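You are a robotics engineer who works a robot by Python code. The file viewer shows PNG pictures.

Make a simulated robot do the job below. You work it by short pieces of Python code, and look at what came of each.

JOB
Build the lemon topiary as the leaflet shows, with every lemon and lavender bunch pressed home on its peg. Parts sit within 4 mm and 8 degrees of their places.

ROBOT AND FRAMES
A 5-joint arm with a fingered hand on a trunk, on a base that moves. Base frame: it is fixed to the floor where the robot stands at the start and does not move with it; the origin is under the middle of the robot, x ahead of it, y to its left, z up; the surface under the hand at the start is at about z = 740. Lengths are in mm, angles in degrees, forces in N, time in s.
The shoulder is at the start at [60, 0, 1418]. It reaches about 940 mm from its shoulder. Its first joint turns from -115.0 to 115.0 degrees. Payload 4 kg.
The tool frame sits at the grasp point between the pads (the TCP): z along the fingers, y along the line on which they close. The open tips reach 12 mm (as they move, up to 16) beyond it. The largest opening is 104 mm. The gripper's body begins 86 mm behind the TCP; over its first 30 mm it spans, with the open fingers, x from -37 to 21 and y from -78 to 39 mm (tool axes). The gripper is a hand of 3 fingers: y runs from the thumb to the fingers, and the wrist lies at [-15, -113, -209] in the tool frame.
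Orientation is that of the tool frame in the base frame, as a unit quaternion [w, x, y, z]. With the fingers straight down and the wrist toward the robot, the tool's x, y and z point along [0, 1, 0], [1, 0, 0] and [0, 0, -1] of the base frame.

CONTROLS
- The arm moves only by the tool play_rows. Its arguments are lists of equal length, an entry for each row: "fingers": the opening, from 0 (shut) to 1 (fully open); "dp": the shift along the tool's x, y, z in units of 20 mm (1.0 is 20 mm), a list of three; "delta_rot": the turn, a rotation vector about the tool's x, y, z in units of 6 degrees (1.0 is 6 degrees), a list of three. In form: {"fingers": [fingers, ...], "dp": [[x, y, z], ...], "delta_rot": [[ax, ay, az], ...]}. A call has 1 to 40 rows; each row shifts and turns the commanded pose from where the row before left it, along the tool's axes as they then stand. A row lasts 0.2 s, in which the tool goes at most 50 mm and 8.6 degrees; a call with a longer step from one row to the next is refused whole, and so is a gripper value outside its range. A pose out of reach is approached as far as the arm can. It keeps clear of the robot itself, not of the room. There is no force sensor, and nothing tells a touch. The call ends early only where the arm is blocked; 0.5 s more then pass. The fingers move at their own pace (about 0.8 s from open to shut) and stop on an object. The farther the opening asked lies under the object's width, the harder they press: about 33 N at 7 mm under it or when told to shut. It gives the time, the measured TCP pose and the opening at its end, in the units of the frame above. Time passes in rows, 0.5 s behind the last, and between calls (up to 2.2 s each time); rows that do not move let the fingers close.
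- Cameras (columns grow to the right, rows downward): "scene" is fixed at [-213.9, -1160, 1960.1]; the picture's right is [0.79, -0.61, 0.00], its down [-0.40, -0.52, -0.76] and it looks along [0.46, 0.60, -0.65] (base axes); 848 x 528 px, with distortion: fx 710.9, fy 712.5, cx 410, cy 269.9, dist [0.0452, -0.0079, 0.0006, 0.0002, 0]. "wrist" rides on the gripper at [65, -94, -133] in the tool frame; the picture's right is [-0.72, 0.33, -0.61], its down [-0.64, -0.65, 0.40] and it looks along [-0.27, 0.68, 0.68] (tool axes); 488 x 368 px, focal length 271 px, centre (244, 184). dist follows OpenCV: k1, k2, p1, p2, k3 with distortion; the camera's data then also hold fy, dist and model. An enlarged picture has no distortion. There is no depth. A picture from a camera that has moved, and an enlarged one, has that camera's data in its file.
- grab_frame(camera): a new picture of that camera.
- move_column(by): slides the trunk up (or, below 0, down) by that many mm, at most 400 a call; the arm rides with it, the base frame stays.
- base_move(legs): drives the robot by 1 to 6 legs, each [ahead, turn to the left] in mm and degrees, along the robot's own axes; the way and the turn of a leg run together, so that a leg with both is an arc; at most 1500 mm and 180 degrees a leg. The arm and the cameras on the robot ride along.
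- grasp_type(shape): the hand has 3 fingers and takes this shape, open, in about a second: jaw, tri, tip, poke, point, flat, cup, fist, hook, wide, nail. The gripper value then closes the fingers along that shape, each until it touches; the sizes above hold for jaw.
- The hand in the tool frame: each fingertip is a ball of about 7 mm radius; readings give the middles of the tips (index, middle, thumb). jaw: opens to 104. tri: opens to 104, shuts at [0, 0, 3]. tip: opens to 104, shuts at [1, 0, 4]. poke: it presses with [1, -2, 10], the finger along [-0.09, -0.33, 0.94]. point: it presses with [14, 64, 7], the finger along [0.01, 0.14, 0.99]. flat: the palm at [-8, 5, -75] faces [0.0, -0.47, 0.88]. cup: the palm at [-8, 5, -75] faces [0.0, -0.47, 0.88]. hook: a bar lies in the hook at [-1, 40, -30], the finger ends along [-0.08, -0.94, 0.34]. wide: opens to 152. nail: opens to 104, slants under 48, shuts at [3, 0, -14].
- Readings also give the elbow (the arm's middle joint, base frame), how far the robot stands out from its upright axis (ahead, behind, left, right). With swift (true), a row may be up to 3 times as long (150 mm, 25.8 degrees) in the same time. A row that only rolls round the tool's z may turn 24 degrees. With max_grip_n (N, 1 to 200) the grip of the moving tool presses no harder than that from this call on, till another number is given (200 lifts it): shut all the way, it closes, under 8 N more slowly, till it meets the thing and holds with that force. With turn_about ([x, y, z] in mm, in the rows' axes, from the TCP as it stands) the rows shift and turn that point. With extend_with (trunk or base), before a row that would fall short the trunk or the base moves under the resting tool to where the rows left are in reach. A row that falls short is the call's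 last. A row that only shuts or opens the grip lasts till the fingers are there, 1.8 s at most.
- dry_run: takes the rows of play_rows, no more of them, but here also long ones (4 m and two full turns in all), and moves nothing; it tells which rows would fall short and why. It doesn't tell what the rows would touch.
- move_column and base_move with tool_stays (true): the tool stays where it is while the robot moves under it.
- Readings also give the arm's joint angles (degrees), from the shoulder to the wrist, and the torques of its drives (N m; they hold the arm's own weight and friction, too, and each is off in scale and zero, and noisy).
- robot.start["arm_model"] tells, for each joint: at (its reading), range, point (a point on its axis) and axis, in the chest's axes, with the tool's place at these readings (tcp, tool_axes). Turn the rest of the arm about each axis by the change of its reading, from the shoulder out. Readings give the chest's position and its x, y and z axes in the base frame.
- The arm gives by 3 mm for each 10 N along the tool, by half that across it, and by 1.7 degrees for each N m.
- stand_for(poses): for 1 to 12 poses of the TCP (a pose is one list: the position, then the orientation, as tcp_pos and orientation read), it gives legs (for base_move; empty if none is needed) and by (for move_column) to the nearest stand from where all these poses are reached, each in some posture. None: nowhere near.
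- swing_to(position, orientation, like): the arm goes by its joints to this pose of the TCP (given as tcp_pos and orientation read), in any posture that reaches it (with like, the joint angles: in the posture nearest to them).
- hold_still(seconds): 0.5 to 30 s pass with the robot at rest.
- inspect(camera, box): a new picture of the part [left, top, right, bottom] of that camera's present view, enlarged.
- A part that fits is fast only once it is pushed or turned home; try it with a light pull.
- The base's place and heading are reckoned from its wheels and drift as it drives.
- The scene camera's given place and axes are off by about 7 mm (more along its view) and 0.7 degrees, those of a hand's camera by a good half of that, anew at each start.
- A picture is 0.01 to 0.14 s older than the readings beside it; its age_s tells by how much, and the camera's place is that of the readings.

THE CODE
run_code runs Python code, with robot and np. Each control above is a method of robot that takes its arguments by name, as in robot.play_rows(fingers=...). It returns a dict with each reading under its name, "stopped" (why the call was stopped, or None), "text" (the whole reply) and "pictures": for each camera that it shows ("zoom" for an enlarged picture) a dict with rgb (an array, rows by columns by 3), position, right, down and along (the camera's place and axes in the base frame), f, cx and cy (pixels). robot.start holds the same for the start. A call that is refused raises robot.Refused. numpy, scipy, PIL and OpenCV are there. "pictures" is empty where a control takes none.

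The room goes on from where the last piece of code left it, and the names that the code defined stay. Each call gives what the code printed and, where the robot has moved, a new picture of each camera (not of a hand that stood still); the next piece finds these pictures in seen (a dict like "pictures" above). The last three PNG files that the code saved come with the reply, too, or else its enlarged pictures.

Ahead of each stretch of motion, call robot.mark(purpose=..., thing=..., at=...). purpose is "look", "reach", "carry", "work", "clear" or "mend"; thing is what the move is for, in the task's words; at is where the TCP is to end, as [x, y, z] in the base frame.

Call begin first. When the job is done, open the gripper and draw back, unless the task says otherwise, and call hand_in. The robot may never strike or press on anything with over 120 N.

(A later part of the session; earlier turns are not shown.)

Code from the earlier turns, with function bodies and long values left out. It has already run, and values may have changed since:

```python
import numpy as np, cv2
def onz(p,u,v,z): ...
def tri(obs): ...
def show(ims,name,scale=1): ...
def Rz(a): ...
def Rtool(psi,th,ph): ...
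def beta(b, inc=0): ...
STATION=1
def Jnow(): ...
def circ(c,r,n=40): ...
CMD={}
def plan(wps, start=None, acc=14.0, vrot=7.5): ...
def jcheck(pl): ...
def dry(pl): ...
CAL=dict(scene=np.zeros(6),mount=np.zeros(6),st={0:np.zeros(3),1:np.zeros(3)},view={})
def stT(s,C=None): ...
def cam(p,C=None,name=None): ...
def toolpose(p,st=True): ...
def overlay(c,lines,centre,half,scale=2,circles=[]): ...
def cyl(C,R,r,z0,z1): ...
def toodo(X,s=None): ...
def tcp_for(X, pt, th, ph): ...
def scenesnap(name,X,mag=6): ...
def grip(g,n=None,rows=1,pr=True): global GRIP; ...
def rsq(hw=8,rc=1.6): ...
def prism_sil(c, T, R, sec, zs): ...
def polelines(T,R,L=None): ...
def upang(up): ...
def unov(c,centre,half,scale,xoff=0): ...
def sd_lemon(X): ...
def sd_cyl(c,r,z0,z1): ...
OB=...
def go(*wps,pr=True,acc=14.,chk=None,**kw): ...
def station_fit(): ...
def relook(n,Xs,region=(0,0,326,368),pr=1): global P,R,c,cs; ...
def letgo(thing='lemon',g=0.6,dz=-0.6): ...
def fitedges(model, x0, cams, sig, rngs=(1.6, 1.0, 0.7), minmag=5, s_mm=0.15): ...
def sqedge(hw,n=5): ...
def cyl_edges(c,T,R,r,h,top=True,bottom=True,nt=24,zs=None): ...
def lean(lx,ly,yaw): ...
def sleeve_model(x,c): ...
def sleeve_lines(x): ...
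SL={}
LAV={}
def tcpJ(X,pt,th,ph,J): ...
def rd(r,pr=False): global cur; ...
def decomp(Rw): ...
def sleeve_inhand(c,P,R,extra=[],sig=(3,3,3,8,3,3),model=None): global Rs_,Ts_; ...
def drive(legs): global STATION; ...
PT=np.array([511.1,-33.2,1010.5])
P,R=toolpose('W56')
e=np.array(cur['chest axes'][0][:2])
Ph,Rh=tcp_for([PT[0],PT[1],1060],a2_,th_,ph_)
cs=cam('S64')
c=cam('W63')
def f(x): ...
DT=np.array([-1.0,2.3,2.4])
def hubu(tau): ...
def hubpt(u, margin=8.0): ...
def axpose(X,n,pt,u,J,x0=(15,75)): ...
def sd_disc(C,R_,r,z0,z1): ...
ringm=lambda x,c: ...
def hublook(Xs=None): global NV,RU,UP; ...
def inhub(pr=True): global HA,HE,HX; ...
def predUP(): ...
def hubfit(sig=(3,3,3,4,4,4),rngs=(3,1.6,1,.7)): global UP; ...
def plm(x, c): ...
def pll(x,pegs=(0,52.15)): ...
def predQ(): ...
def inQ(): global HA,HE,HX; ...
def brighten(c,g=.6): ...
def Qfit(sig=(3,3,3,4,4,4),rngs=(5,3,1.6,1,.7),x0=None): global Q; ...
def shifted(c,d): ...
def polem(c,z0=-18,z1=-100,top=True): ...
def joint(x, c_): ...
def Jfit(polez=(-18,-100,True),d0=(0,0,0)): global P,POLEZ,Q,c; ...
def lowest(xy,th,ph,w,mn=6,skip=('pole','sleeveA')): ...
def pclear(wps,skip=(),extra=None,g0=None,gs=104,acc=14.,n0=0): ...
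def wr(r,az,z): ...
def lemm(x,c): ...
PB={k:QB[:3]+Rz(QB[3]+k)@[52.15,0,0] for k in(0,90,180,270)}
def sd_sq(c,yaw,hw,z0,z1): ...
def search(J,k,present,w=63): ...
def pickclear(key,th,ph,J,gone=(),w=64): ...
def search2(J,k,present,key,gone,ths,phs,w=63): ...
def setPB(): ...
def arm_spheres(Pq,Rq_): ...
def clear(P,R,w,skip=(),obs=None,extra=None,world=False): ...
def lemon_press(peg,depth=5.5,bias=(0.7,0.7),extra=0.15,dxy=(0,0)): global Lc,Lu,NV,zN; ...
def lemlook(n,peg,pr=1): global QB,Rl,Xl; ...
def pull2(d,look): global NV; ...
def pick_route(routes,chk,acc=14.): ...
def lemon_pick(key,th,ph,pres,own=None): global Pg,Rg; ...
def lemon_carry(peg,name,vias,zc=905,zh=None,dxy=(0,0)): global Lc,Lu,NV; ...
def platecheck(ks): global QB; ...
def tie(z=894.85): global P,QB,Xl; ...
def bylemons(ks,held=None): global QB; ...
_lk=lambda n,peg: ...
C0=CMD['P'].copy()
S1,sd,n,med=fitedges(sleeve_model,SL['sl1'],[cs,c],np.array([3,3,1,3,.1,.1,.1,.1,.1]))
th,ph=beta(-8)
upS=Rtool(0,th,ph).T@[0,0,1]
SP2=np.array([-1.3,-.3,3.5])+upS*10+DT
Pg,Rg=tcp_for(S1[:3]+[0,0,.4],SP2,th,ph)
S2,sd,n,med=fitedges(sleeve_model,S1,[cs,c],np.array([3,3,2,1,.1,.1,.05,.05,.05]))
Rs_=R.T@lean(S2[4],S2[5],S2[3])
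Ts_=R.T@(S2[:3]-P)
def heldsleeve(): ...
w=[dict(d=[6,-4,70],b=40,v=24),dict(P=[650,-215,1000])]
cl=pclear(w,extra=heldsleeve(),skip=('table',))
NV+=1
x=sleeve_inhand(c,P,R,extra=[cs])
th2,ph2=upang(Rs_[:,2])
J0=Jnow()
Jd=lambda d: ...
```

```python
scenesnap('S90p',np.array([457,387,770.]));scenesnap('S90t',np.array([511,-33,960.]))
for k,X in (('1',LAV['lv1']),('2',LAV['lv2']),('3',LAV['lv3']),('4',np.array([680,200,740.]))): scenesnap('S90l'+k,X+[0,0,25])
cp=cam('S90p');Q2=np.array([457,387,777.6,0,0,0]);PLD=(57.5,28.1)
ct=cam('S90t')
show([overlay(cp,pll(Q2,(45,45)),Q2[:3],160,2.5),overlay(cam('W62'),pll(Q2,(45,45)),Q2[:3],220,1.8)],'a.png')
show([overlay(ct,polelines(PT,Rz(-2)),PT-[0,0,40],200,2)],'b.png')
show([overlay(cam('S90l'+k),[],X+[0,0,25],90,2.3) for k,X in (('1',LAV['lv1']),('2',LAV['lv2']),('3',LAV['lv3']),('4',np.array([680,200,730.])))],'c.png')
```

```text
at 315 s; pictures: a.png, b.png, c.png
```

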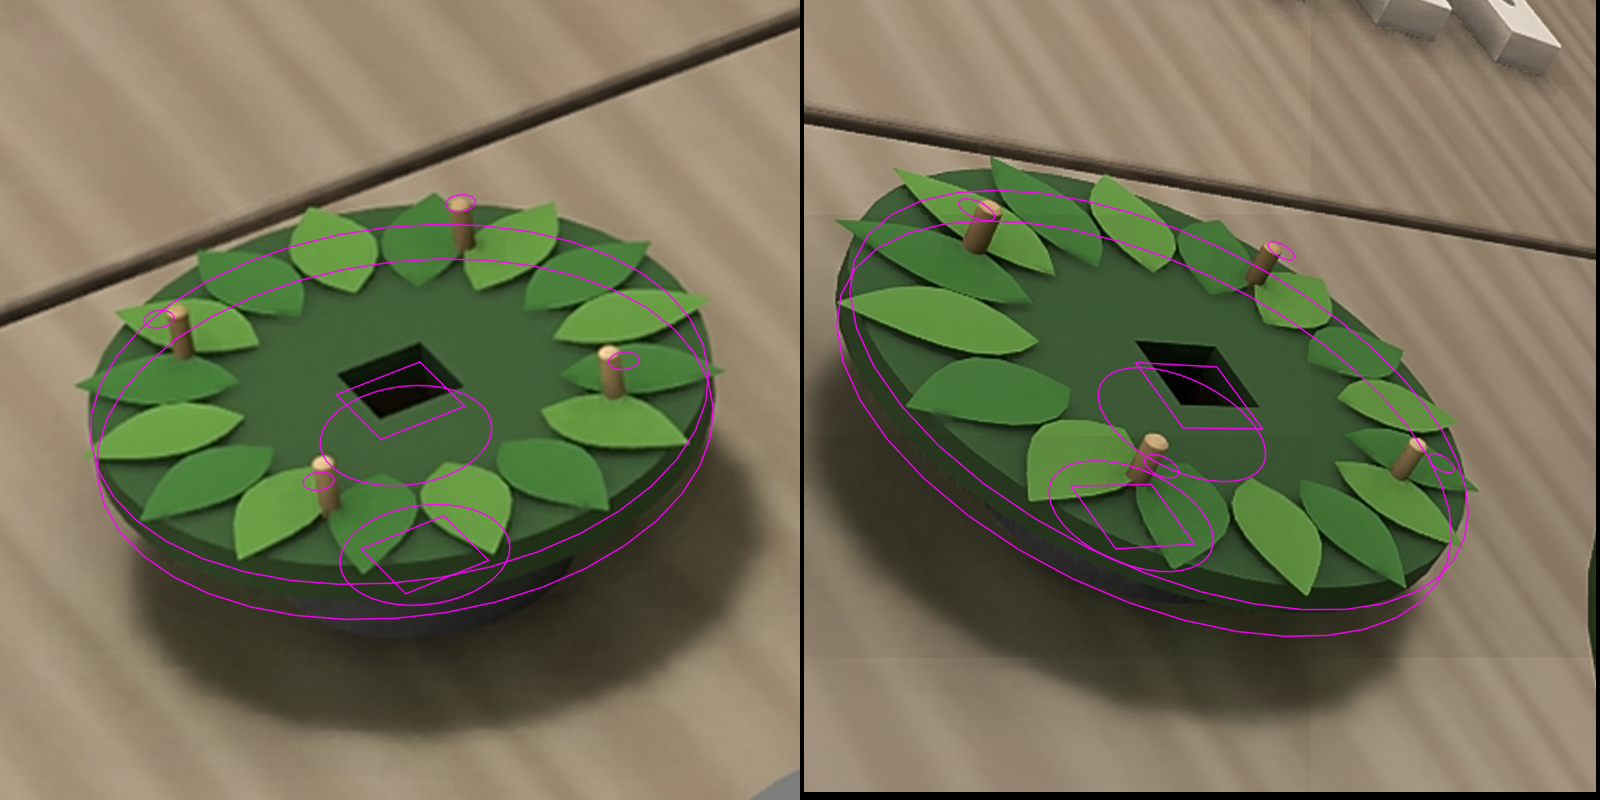

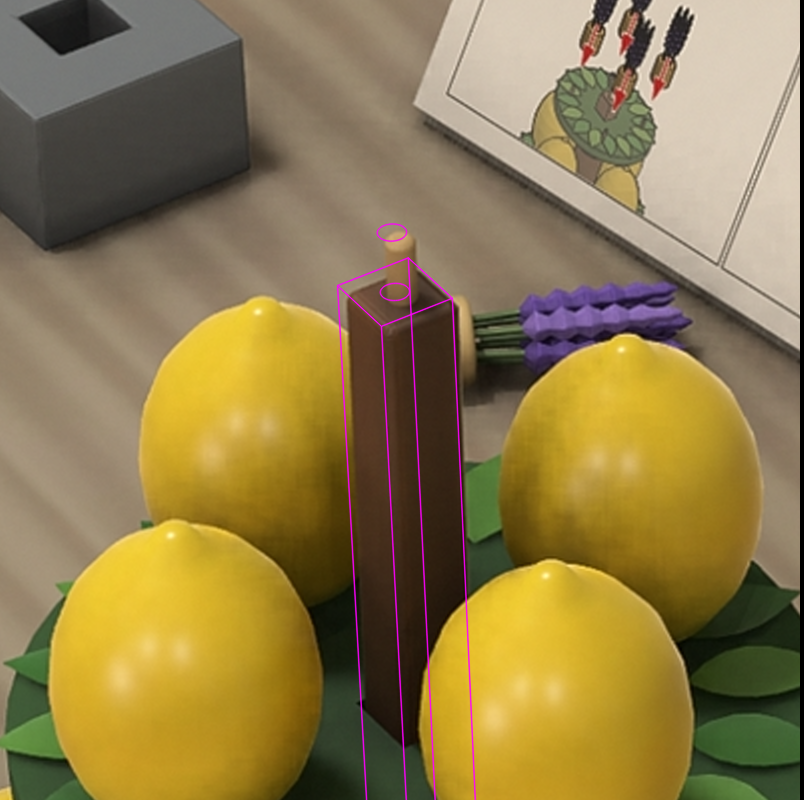

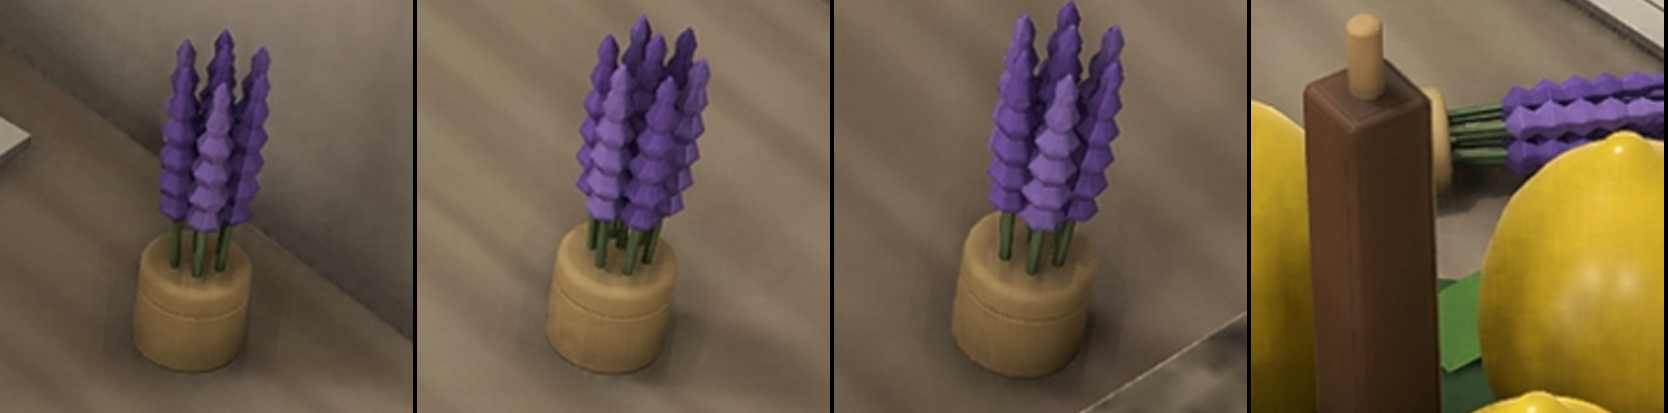

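```python
cw2=cam('W62');up_=unov(cp,Q2[:3],160,2.5);uw_=unov(cw2,Q2[:3],220,1.8,804)
tops=[((178,311),(989,208)),((459,204),(1271,249)),((608,353),(1417,444)),((322,463),(1154,441))]
bases=[((183,354),(977,247)),((464,246),(1257,279)),((614,394),(1403,474)),((330,509),(1140,476))]
TP=np.array([tri([(cp,*up_(*a)),(cw2,*uw_(*b))])[0] for a,b in tops]);BP=np.array([tri([(cp,*up_(*a)),(cw2,*uw_(*b))])[0] for a,b in bases]);print(TP,BP)
cen=BP.mean(0);print(cen,np.hypot(*(TP-TP.mean(0))[:,:2].T),np.degrees(np.arctan2(*(TP-TP.mean(0))[:,1::-1].T)))
def plm2(x,c):
    global PLD
    PLD=(x[6],28.1);return plm(x,c)
Q2,sd,n,med=fitedges(plm2,np.r_[cen,0,0,0,58],[cp,cw2],np.array([3,3,3,4,1,1,2.]),rngs=(3,1.6,1,.7));print(Q2,sd,n,med);PLD=(Q2[6],28.1)
show([overlay(cp,pll(Q2,(45,42)),Q2[:3],160,2.5),overlay(cw2,pll(Q2,(45,42)),Q2[:3],220,1.8)],'a.png')
def lavm(x,c):
    # x: base bottom centre, lean, radius, height
    R=lean(x[3],x[4],0);T=x[:3]+R[:,2]*x[6];a,b=cyl_edges(c,T,R,x[5],x[6],top=False,zs=-np.linspace(.25,.9,8)*x[6]);return T+a@R.T,b@R.T
def lavl(x): R=lean(x[3],x[4],0);return cyl(x[:3],R,x[5],0,x[6])+cyl(x[:3],R,11,30,72)
ims=[]
for k,uv,xo in (('1',(190,330),0),('2',(606,330),418),('3',(1020,332),836)):
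    cl_=cam('S90l'+k);X=onz(cl_,*unov(cl_,LAV['lv'+k]+[0,0,25],90,2.3,xo)(*uv),738.5)
    cams=[cl_]+[cam(v) for v in {'1':['W89','W90','W88'],'2':['W88','W90'],'3':['W89','W82']}[k]]
    x,sd,n,med=fitedges(lavm,np.r_[X,0,0,13,22],cams,np.array([4,4,1,.2,.2,2,.1]),rngs=(3,2,1,.7));print(k,x,sd,n,med);LAV['lv'+k]=x[:3]
    ims+=[overlay(cl_,lavl(x),x[:3]+[0,0,30],100,1.4),overlay(cams[1],lavl(x),x[:3]+[0,0,30],100,1.4)]
show(ims,'b.png')
```

```text
[[431.58 424.69 787.45]
 [490.32 422.86 788.4 ]
 [489.63 363.32 788.48]
 [430.26 364.33 788.15]] [[429.58 420.88 780.76]
 [489.15 420.91 780.64]
 [488.83 361.42 780.71]
 [430.02 363.1  779.26]]
[459.4  391.58 780.34] [42.28 41.68 42.2  42.19] [ 133.06   44.21  -46.25 -135.69]
[460.17 393.18 777.53  -0.6    0.07  -0.16  57.99] [0.13 0.19 0.15 0.82 0.09 0.09 0.05] [54, 55] 0.11020237002159357
1 [ 968.44 -134.24  737.59    0.02    0.04   10.8    22.  ] [0.09 0.05 0.1  0.2  0.2  0.03 0.1 ] [25, 22, 24, 22] 0.20192588526269103
2 [ 900.32 -313.35  737.59   -0.03   -0.01   10.97   22.  ] [0.08 0.05 0.13 0.2  0.19 0.04 0.1 ] [24, 25, 24] 0.13098637513200614
3 [ 735.74 -447.67  737.7    -0.      0.     10.95   22.  ] [0.05 0.07 0.1  0.19 0.19 0.04 0.1 ] [21, 25, 24] 0.1344567469404349
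at 315 s; pictures: a.png, b.png
```

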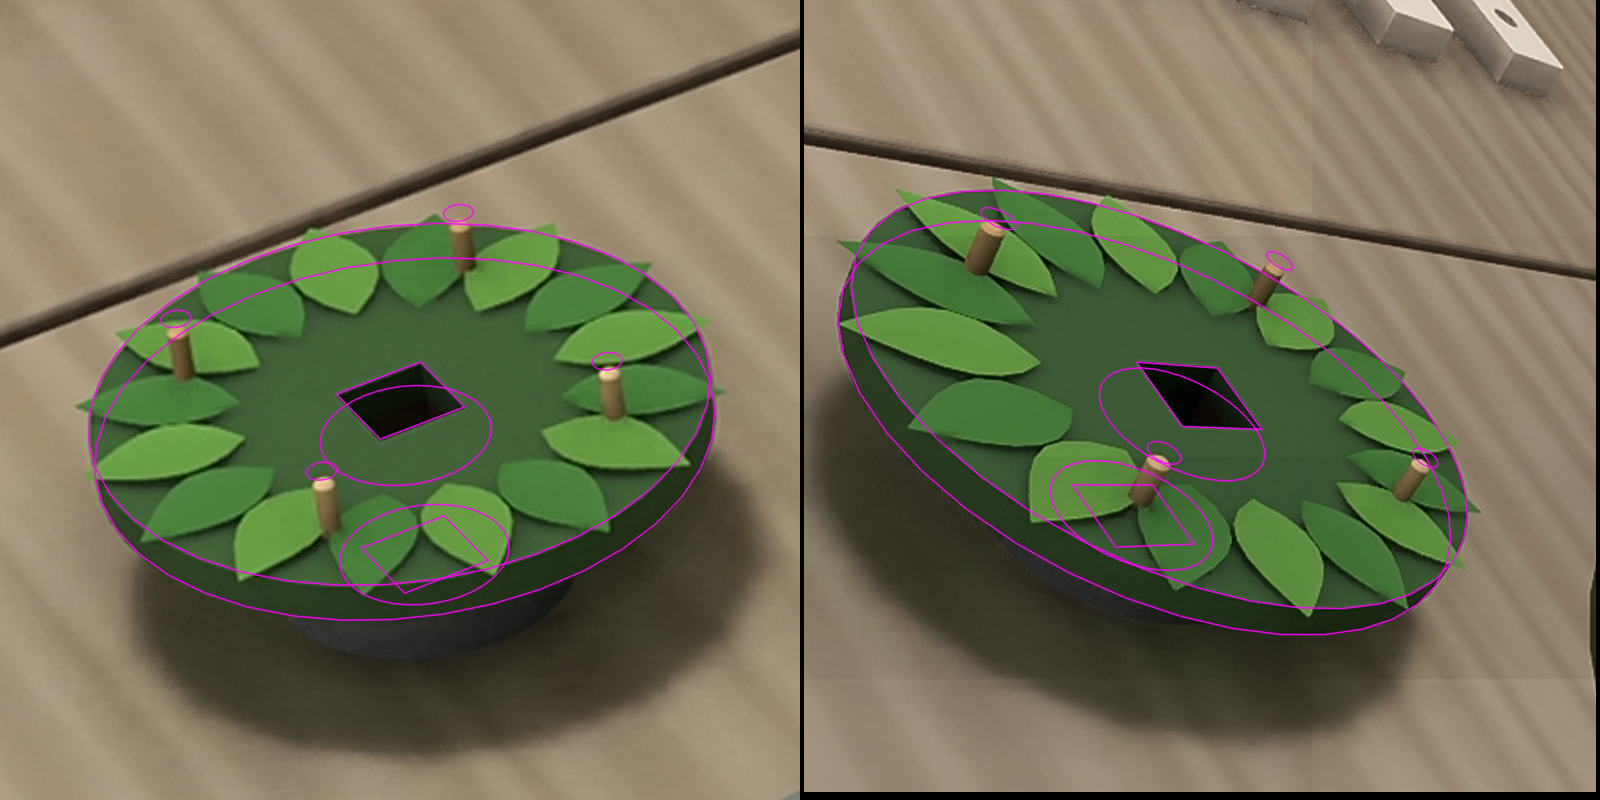

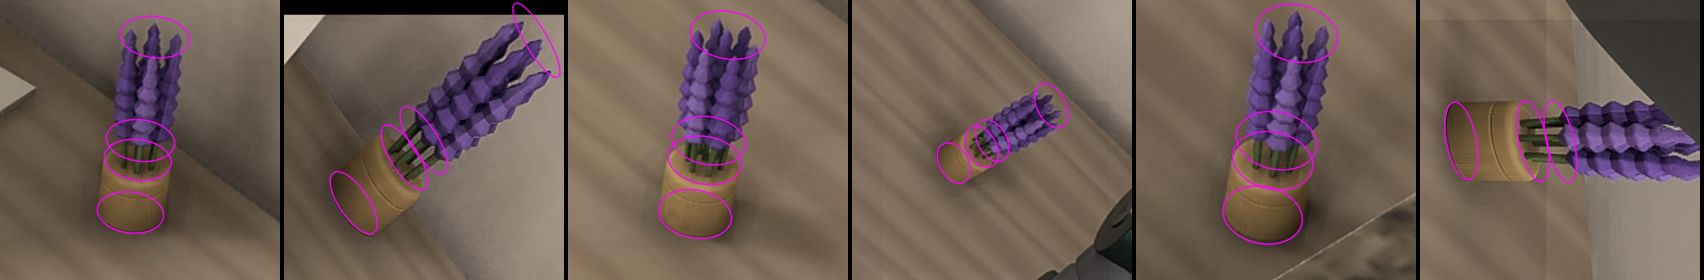

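```python
OB['plate2']=sd_cyl(Q2[:2],60,738,790)
for k in '123': OB['lv'+k]=sd_cyl(LAV['lv'+k][:2],12,738,810)
robot.mark(purpose='carry',thing='sleeve',at=[511,-33,1064])
drive([[360,0]]);print(cur['stands out'])
NV+=1;relook(NV,CMD['P'],region=(0,0,488,368));print(CAL['st'][STATION]);x=sleeve_inhand(c,P,R,extra=[cs])
th2,ph2=upang(Rs_[:,2]);Ph,Rh=tcp_for([511.8,-34,1010.5+50+9],Ts_,th2,ph2);print(th2,ph2,Ph,decomp(stT(STATION)[0]@Rh@Rs_))
w=[dict(P=[640,-230,1075],th=th2,ph=ph2,b=100),dict(P=Ph+[8,-18,8],b=14,v=36),dict(P=Ph,v=14)]
cl=pclear(w,extra=heldsleeve());print(cl,dry(plan(w)),jcheck(plan(w)))
```

```text
t 317.4 chest [145.3, -221.0, 1217.9] -56.3 cmd [ 847.2  -512.13 1000.71] [-20.42  52.29 -13.22] 26.9
[686.0, 286.0, 473.0, 326.0]
Traceback (most recent call last):
  File "code174", line 5, in <module>
    NV+=1;relook(NV,CMD['P'],region=(0,0,488,368));print(CAL['st'][STATION]);x=sleeve_inhand(c,P,R,extra=[cs])
          ~~~~~~^^^^^^^^^^^^^^^^^^^^^^^^^^^^^^^^^^
  File "code62", line 6, in relook
    snap('W%s'%n,3,region);nd=detect('W%s'%n);scenesnap('S%s'%n,Xs);station_fit()
                                                                    ~~~~~~~~~~~^^
  File "code62", line 2, in station_fit
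    def station_fit(): BA(pr=0,fixlm=True,only=[v for v in VIEWS if VIEWS[v]['cam']=='wrist' and VIEWS[v]['st']==STATION][-12:])
                       ~~^^^^^^^^^^^^^^^^^^^^^^^^^^^^^^^^^^^^^^^^^^^^^^^^^^^^^^^^^^^^^^^^^^^^^^^^^^^^^^^^^^^^^^^^^^^^^^^^^^^^^^^
  File "code24", line 60, in BA
    d=-np.linalg.solve(H,g);x+=d[:nc];X+=d[nc:].reshape(-1,3)
                                      ^^^^^^^^^^^^^^^^^^^^^^^
ValueError: operands could not be broadcast together with shapes (0,) (0,3) (0,)
at 317 s; pictures: scene, wrist, t.png
```

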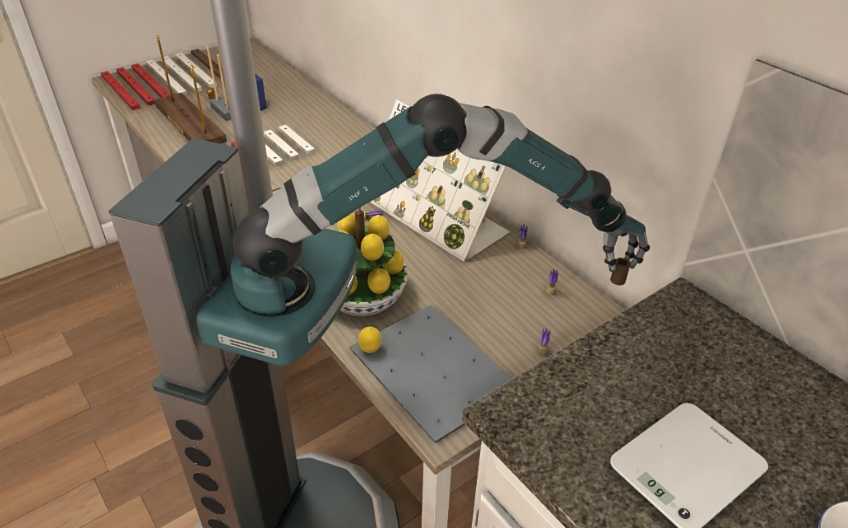

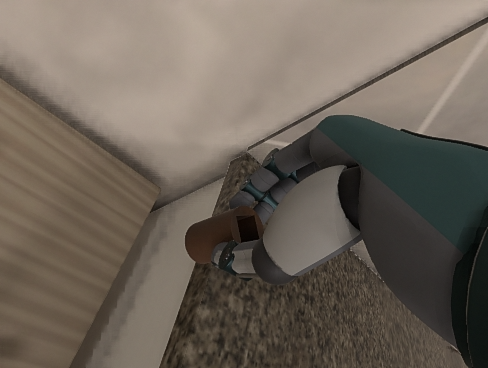

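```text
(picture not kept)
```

```python
_sf=station_fit
def station_fit():
    try: _sf()
    except ValueError: pass
P,R=toolpose('W%d'%NV);c=cam('W%d'%NV);cs=cam('S%d'%NV);x=sleeve_inhand(c,P,R,sig=(.5,.5,.5,3,2,2))
xs,sd,n,med=fitedges(sleeve_model,x,[cs],np.array([6,6,.3,2,.5,.5,.01,.01,.01]),rngs=(5,3,1.5,1));print('scene-wrist',xs[:3]-x[:3],n,med)
CAL['st'][STATION][:2]+=np.clip((xs-x)[:2],-6,6)*.6
th2,ph2=upang(Rs_[:,2]);Ph,Rh=tcp_for([511.8,-34,1010.5+50+9],Ts_,th2,ph2);print(th2,ph2,Ph,decomp(stT(STATION)[0]@Rh@Rs_))
w=[dict(P=[640,-230,1075],th=th2,ph=ph2,b=100),dict(P=Ph+[8,-18,8],b=14,v=36),dict(P=Ph,v=14)]
cl=pclear(w,extra=heldsleeve());print(cl,dry(plan(w)),jcheck(plan(w)));assert cl[0][0]>3
go(*w)
NV+=1;relook(NV,PT+[0,0,10],region=(0,0,488,368));print(CAL['st'][STATION]);x=sleeve_inhand(c,P,R,extra=[cs])
ln=sleeve_lines(x)+polelines(PT,Rz(-2))
show([overlay(c,ln,PT+[0,0,15],220,1.8),overlay(cs,ln,PT+[0,0,15],160,2.5)],'a.png')
```

```text
sleeve [ 845.96 -518.42 1004.58   33.31    0.6     0.15] sd [0.26 0.27 0.34 0.62 0.26 0.23] [43] res 0.022 in tool [-3.93  2.51 -3.67] [-0.14  0.01 -0.99]
scene-wrist [ 2.14 -3.62  0.12] [56] 0.038424364265148205
51.86165627047459 -12.6297405811389 [ 506.42  -31.38 1065.32] (np.float64(88.39984209998879), np.float64(9.019155922871529e-15), np.float64(-2.611334580414988e-15))
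[(4.5, 'polepeg', 'held', 149, 150), (19.0, 'pole', 'held', 149, 150), (37.0, 'tray', 'arm', 0, 150), (53.8, 'counter', 'held', 0, 150), (67.2, 'onB270', 'held', 138, 150)] every row is in reach (True, array([-91.,   3.,  77.,  -6., -13., 294.]), array([-36.,  51., 143.,  14., -13., 589.]))
t 321.5 rows 19 P [ 506.2   -31.28 1064.19] err [-0.22  0.1  -1.13] ang [ 35.02  51.7  -12.68] aerr [-0.13 -0.16 -0.05] grip 26.9 tq [-1.39, -8.66, -6.81, -0.78, 0.11] 
W92 16 marks; view [-0.   -0.    1.05  0.1  -0.11 -0.  ] hand-cmd [ 0.21  0.6  -0.13]
[-0.73 -2.03 -0.55]
sleeve [ 511.81  -36.82 1069.68   88.21   -0.33    0.12] sd [0.07 0.05 0.06 0.49 0.14 0.15] [46, 53] res 0.033 in tool [-3.83  2.61 -3.97] [-0.13  0.01 -0.99]
at 322 s; pictures: scene, wrist, t.png, a.png
```

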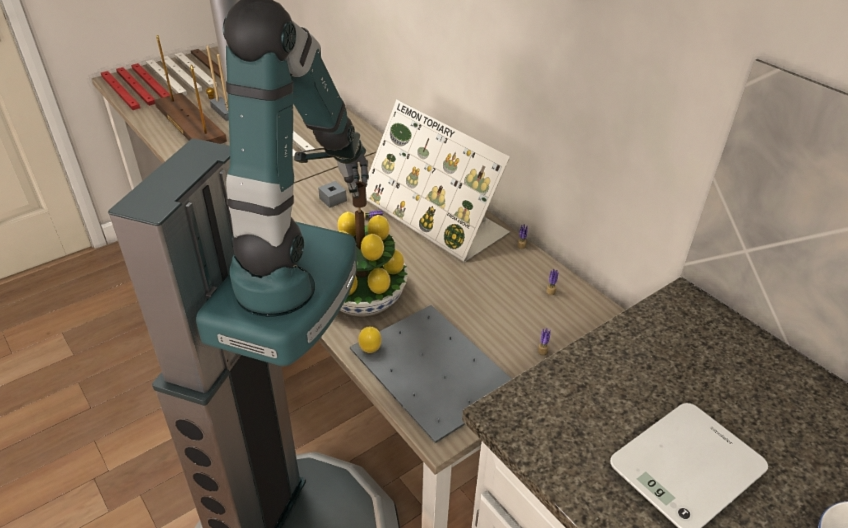

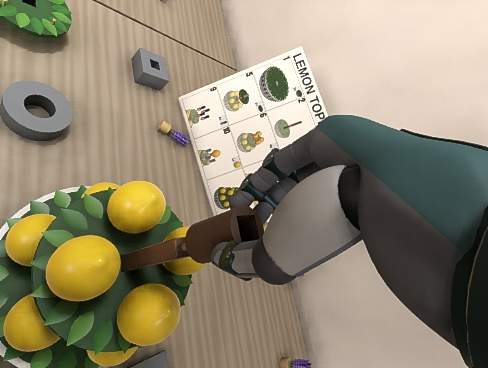

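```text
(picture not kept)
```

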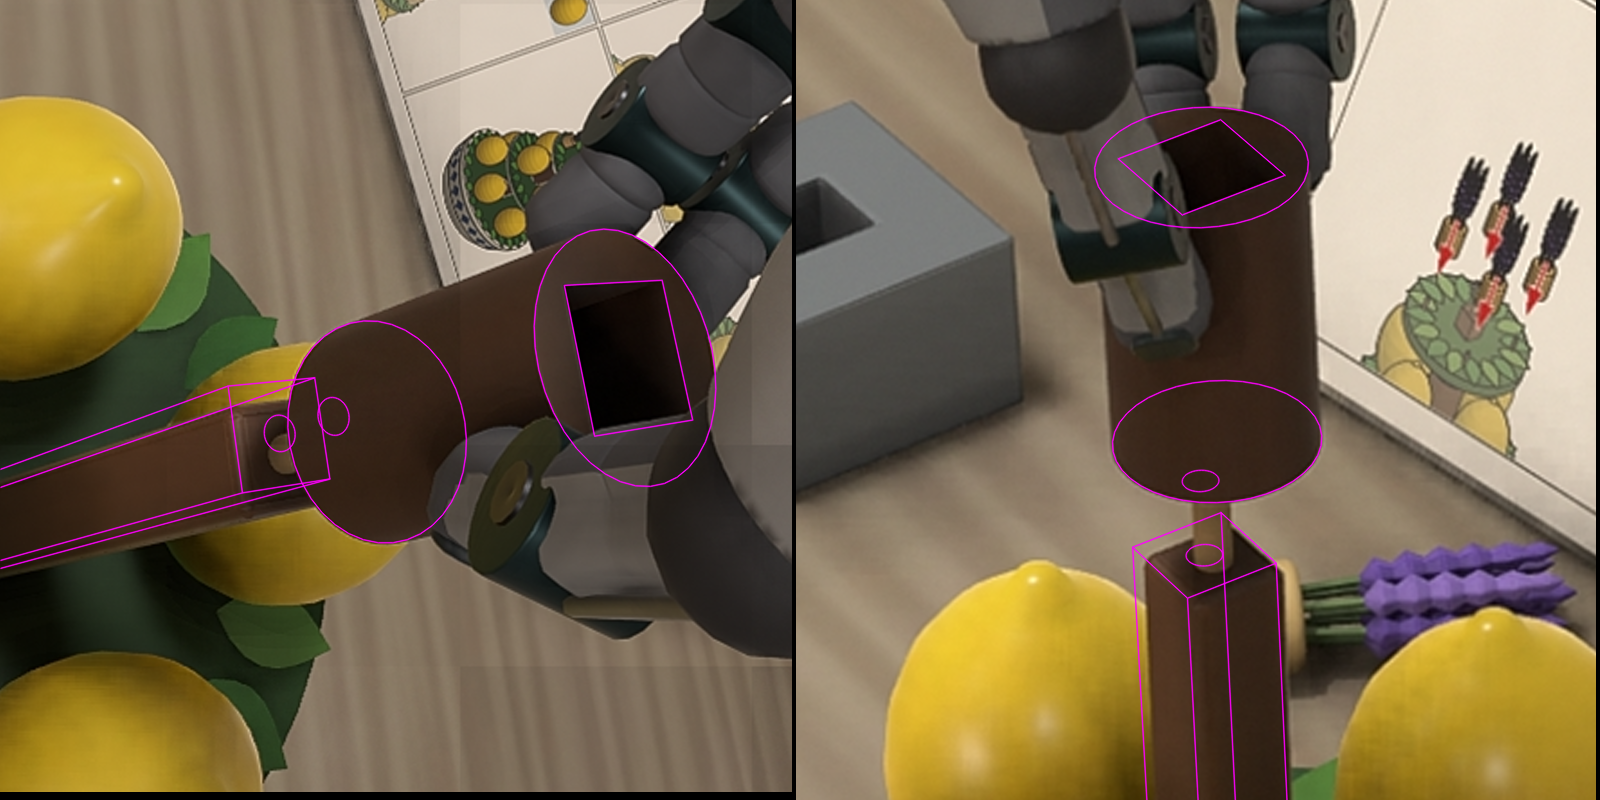

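```python
def poleR(x):
    l=np.degrees((x[:2]-[511.1,-33.2])/215.);return lean(l[0],l[1],x[2])
def polem2(x,c):
    Rp_=poleR(x);T=np.r_[x[:2],1010.5];A=prism_sil(c,T,Rp_,rsq(),np.linspace(*PZ,10))+prism_sil(c,T,Rp_,circ([0,0,0],2.8)[:,:2],np.linspace(-7,-12,4))
    X=np.vstack(A);return X,np.tile(Rp_[:,2],(len(X),1))
PZ=(-18,-60)
PX,sd,n,med=fitedges(polem2,np.array([511.3,-35.7,-2]),[brighten(c),brighten(cs)],np.array([3,3,2.]),rngs=(2.5,1.5,1,.7));print(PX,sd,n,med)
B_=x[:3]-lean(x[4],x[5],x[3])[:,2]*50;print('bottom - pole',B_[:2]-PX[:2],B_[2])
ln=sleeve_lines(x)+polelines(np.r_[PX[:2],1010.5],poleR(PX))
show([overlay(brighten(c),ln,PT+[0,0,-15],130,3),overlay(brighten(cs),ln,PT+[0,0,-15],100,4)],'a.png')
```

```text
[510.4  -36.7   -6.75] [0.09 0.07 0.56] [22, 28] 0.12897727587518373
bottom - pole [ 1.7  -0.23] 1019.6833056641644
at 322 s; pictures: a.png
```

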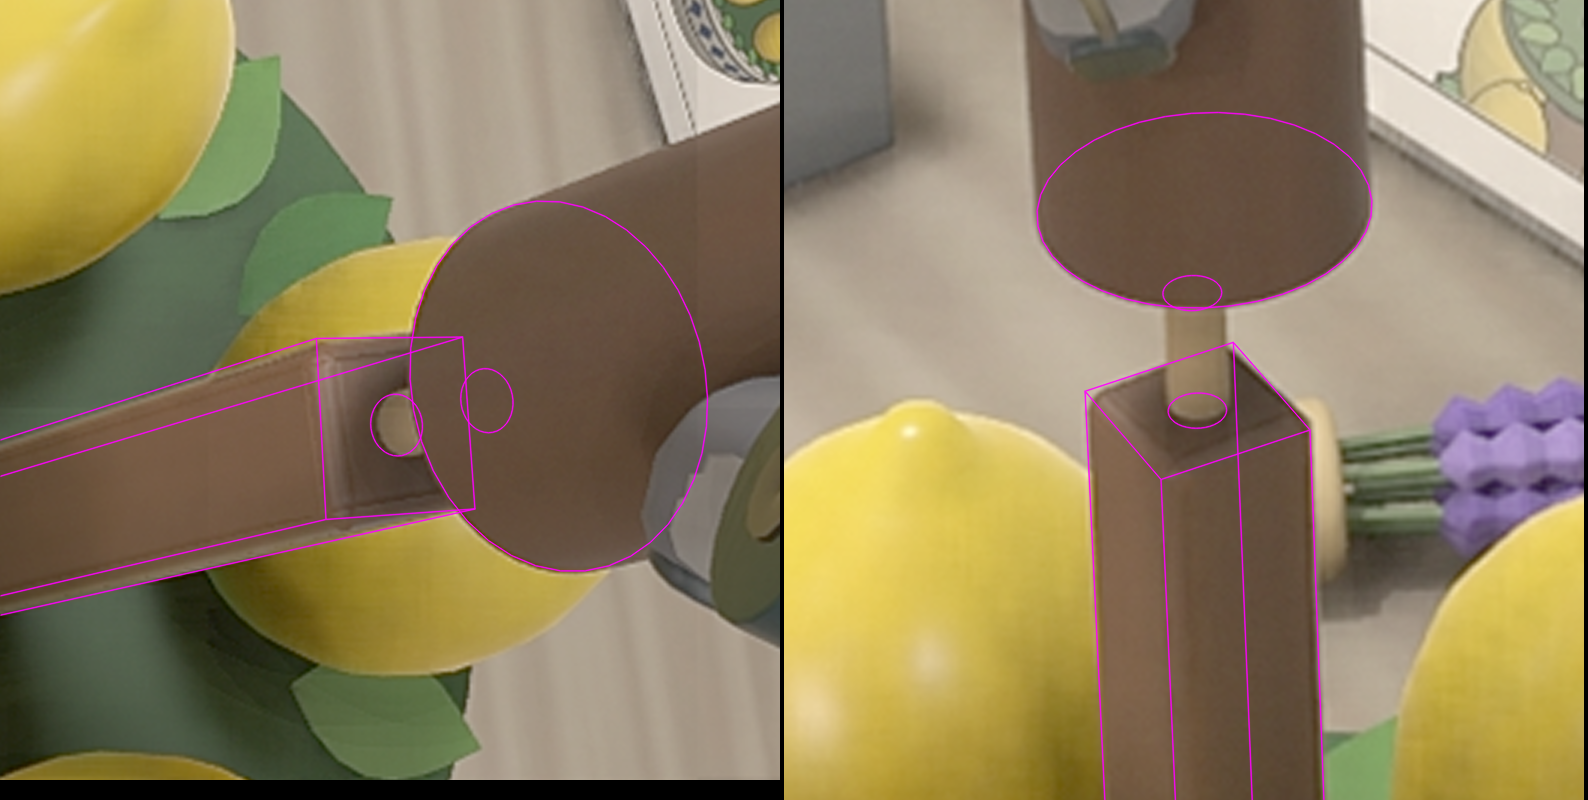

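```python
def polem3(x,c):
    X,T=polem2(x,c);Rp_=poleR(x);Tt=np.r_[x[:2],1010.5];cl=Rp_.T@(c['position']-Tt);p,t=sqedge(7.7,5)
    m=(p[:,:2]*np.abs(np.c_[t[:,1],t[:,0]]))@cl[:2]<0
    return np.vstack([X,Tt+(p[m]-[0,0,14.3])@Rp_.T]),np.vstack([T,t[m]@Rp_.T])
PX,sd,n,med=fitedges(polem3,np.r_[PX[:2],-2],[brighten(c),brighten(cs)],np.array([3,3,.7]),rngs=(1.5,1,.7));print(PX,sd,n,med)
print('bottom - pole',B_[:2]-PX[:2],B_[2])
scenesnap('S92b',np.array([511,-33,920.]));cs0=cs;cs=cam('S92b');bylemons([0,90,270]);cs=cs0
ln=sleeve_lines(x)+polelines(np.r_[PX[:2],1010.5],poleR(PX))
show([overlay(brighten(c),ln,PT+[0,0,-15],130,3),overlay(brighten(cs),ln,PT+[0,0,-15],100,4)],'a.png')
```

```text
[510.96 -36.12  -2.06] [0.08 0.05 0.41] [25, 36] 0.15601977981278606
bottom - pole [ 1.14 -0.81] 1019.6833056641644
plate by lemons [510.25 -34.85 895.16  -1.2    0.22   0.04] res [ 0.02 -0.03  0.   -0.03  0.15 -0.    0.   -0.12 -0.  ] {0: array([562.49, -35.89, 926.05]), 90: array([511.49,  17.16, 926.22]), 270: array([509.28, -86.86, 926.3 ])}
at 322 s; pictures: a.png
```

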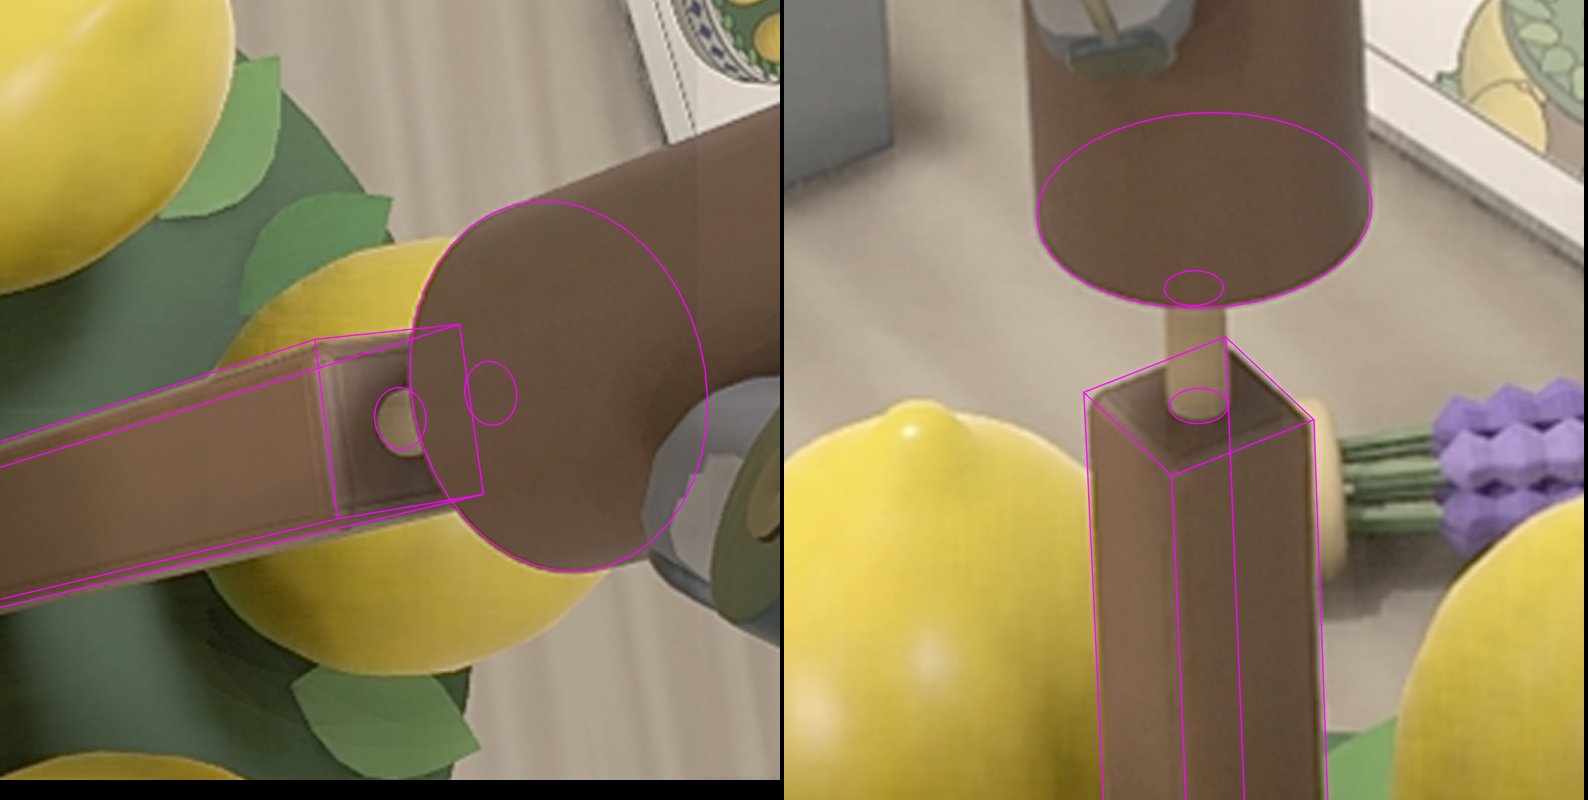

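```python
PX[:2]=[510.6,-36.5]
dd=np.array([-1.6,.6,999.6-B_[2]])
robot.mark(purpose='carry',thing='sleeve',at=(CMD['P']+dd).round().tolist())
go(dict(d=dd,v=8),acc=8)
def sllook():
    global NV,x,B_,PX
    NV+=1;relook(NV,PT+[0,0,-10],region=(0,0,488,368));x=sleeve_inhand(c,P,R,extra=[cs]);B_=x[:3]-lean(x[4],x[5],x[3])[:,2]*50
    z0=min(-18,B_[2]-1010.5-14)
    def pm(q,c):
        Rp_=poleR(np.r_[q,-2]);X=np.vstack(prism_sil(c,np.r_[q,1010.5],Rp_,rsq(8.1,1.2),np.linspace(z0,z0-35,12)));return X,np.tile(Rp_[:,2],(len(X),1))
    q,sd,n,med=fitedges(pm,PX[:2],[brighten(c),brighten(cs)],np.array([2,2.]),rngs=(2,1.2,.8));PX[:2]=q
    pa=np.r_[q,1010.5]+poleR(PX)[:,2]*(B_[2]-1010.5);print('pole',q,sd,n,'bottom-pole',B_[:2]-pa[:2],'z',B_[2])
    ln=sleeve_lines(x)+polelines(np.r_[PX[:2],1010.5],poleR(PX))
    show([overlay(brighten(c),ln,B_,180,2.2),overlay(brighten(cs),ln,B_,130,3)],'a.png')
sllook()
```

```text
t 323.1 rows 3 P [ 503.59  -30.25 1044.64] err [-1.23  0.53 -0.59] ang [ 35.39  51.65 -12.64] aerr [ 0.09 -0.21 -0.01] grip 26.9 tq [-1.28, -9.22, -6.51, -0.79, 0.08] 
W93 16 marks; view [ 0.31  0.11  0.7   0.03 -0.11  0.02] hand-cmd [-0.74  1.    0.83]
sleeve [ 509.81  -35.82 1050.4    88.38   -0.1     0.16] sd [0.07 0.05 0.07 0.51 0.15 0.18] [45, 53] res 0.039 in tool [-3.94  2.53 -3.81] [-0.13  0.01 -0.99]
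pole [510.59 -36.31] [0.08 0.07] [19, 24] bottom-pole [-0.71  0.2 ] z 1000.4038764438017
at 323 s; pictures: scene, wrist, t.png, a.png
```

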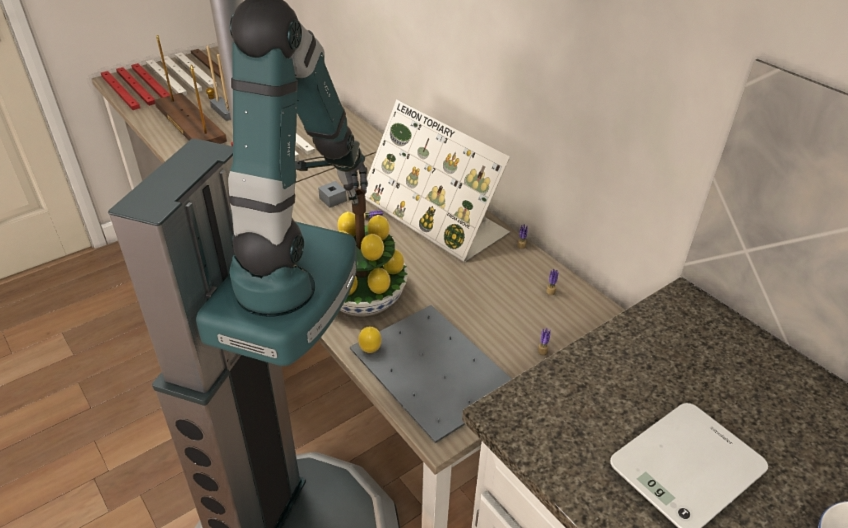

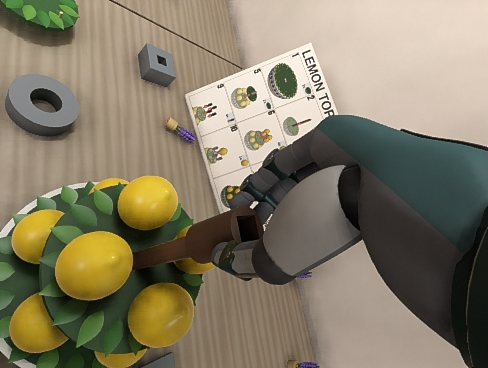

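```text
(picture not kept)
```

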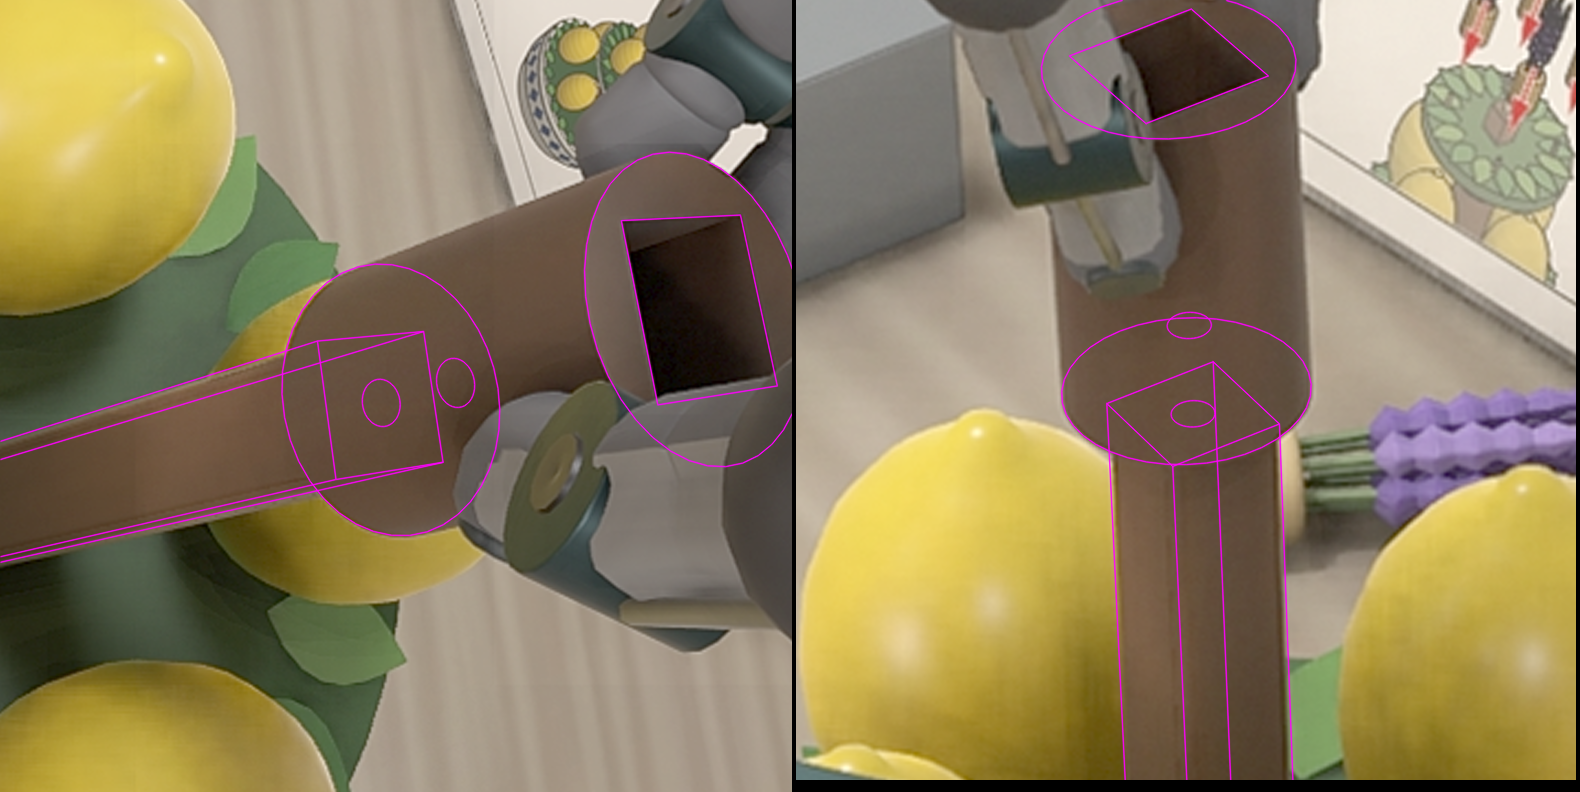

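```python
dd=np.array([.7,0,-16])
robot.mark(purpose='carry',thing='sleeve',at=(CMD['P']+dd).round().tolist())
go(dict(d=dd,v=4),acc=8);sllook()
for k in PB: OB['onB%d'%k]=sd_lemon(PB[k]+[0.4,0.9,31.0])
for zb in(924,920,918,916,914): print(zb,clear(P+R@DT+np.r_[np.array([511.2,-33])-B_[:2],zb-B_[2]],R,42,world=True)[:3])
```

```text
t 324.6 rows 5 P [ 506.08  -29.96 1027.34] err [ 0.57  0.82 -1.9 ] ang [ 35.38  51.69 -12.72] aerr [ 0.13 -0.18 -0.09] grip 26.9 tq [-0.81, -10.15, -6.23, -0.78, 0.08] 
W94 17 marks; view [-0.31  0.25  0.89  0.03 -0.1  -0.  ] hand-cmd [0.38 1.14 0.3 ]
sleeve [ 511.06  -35.62 1034.25   88.33   -0.26    0.16] sd [0.07 0.05 0.06 0.47 0.15 0.16] [44, 53] res 0.032 in tool [-3.91  2.21 -4.19] [-0.13  0.01 -0.99]
pole [510.67 -36.15] [0.09 0.08] [20, 24] bottom-pole [0.56 0.02] z 984.2487009118297
924 [(8.1, 'pole', 'ttip'), (9.4, 'onB90', 'itip'), (11.2, 'onB0', 'mtip')]
920 [(6.8, 'onB90', 'itip'), (8.1, 'pole', 'ttip'), (8.4, 'onB0', 'mtip')]
918 [(5.5, 'onB90', 'itip'), (7.1, 'onB0', 'mtip'), (8.1, 'pole', 'ttip')]
916 [(4.4, 'onB90', 'itip'), (5.9, 'onB0', 'mtip'), (8.1, 'pole', 'ttip')]
914 [(3.2, 'onB90', 'itip'), (4.7, 'onB0', 'mtip'), (8.1, 'pole', 'ttip')]
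at 325 s; pictures: scene, wrist, t.png, a.png
```

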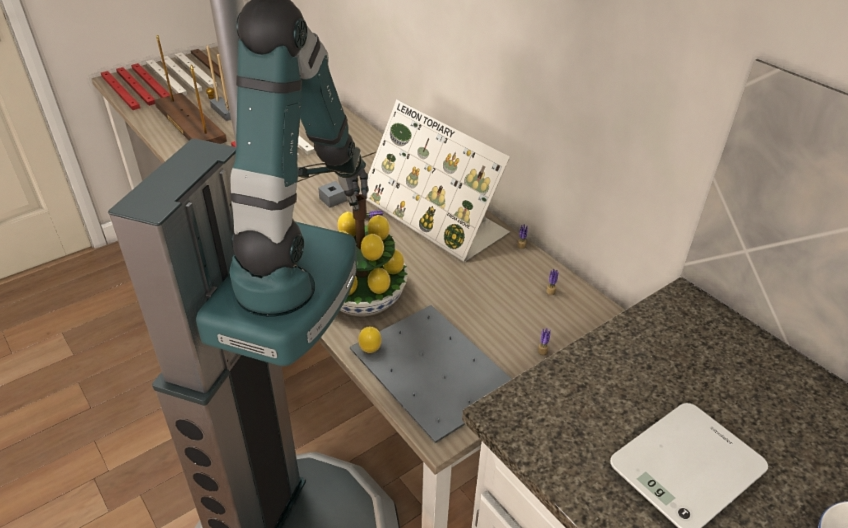

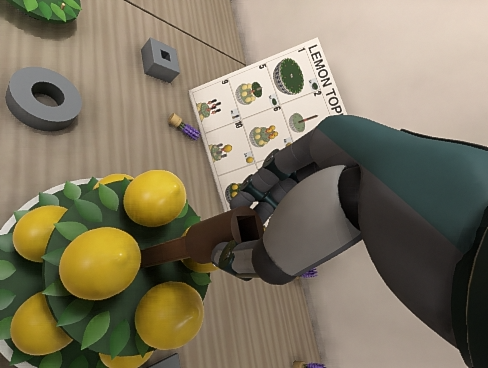

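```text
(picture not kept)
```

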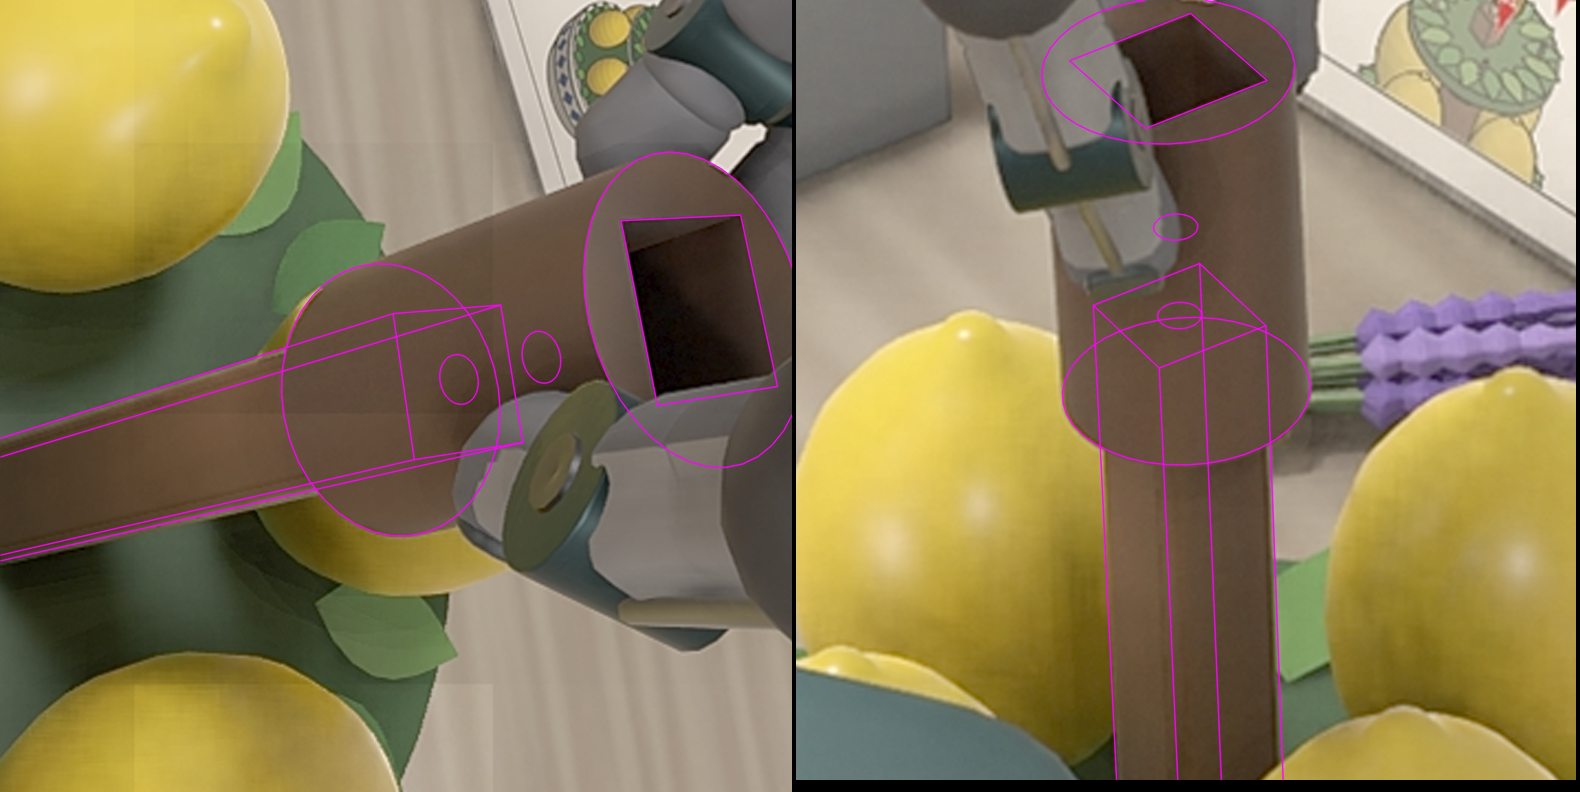

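```python
dd=np.array([.2,3.2,916.5-B_[2]]);C0=CMD['P'].copy()
robot.mark(purpose='carry',thing='sleeve',at=(C0+dd).round().tolist())
go(dict(P=C0+[.1,.5,-25],v=9,b=8),dict(P=C0+dd,v=9),acc=8)
NV+=1;relook(NV,PT+[0,0,-50],region=(0,0,488,368));x=sleeve_inhand(c,P,R,extra=[cs])
def poletip():
    global PX
    def pm(q,c):
        Rp_=poleR(np.r_[q,-2]);T=np.r_[q,1010.5];X=np.vstack(prism_sil(c,T,Rp_,rsq(8.1,1.2),np.linspace(-17,-27,6))+prism_sil(c,T,Rp_,circ([0,0,0],2.8)[:,:2],np.linspace(-3,-11,6)));return X,np.tile(Rp_[:,2],(len(X),1))
    q,sd,n,med=fitedges(pm,PX[:2],[brighten(c),brighten(cs)],np.array([3,3.]),rngs=(3,2,1.2,.8));PX[:2]=q;print('pole top',q,sd,n,med)
PX[:2]=[511.1,-33.5];poletip()
ln=sleeve_lines(x)+polelines(np.r_[PX[:2],1010.5],poleR(PX))
show([overlay(brighten(c),ln,x[:3],260,1.5),overlay(brighten(cs),ln,x[:3],160,2.5)],'a.png')
```

```text
t 326.8 rows 9 P [505.51 -28.04 961.07] err [-0.21 -0.46 -0.42] ang [ 35.49  51.73 -12.6 ] aerr [-0.11 -0.13  0.03] grip 27.1 tq [-1.14, -13.15, -4.56, -0.73, 0.06] 
W95 17 marks; view [ 0.31  0.22  0.65  0.05 -0.1   0.03] hand-cmd [0.35 0.29 0.22]
sleeve [512.04 -33.31 966.18  90.09   0.19   0.16] sd [0.11 0.08 0.13 1.89 0.35 0.29] [27, 31] res 0.077 in tool [-4.4   2.56 -3.88] [-0.14  0.02 -0.99]
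pole top [511.67 -33.66] [0.13 0.1 ] [6, 24] 0.19944090851943436
at 327 s; pictures: scene, wrist, t.png, a.png
```

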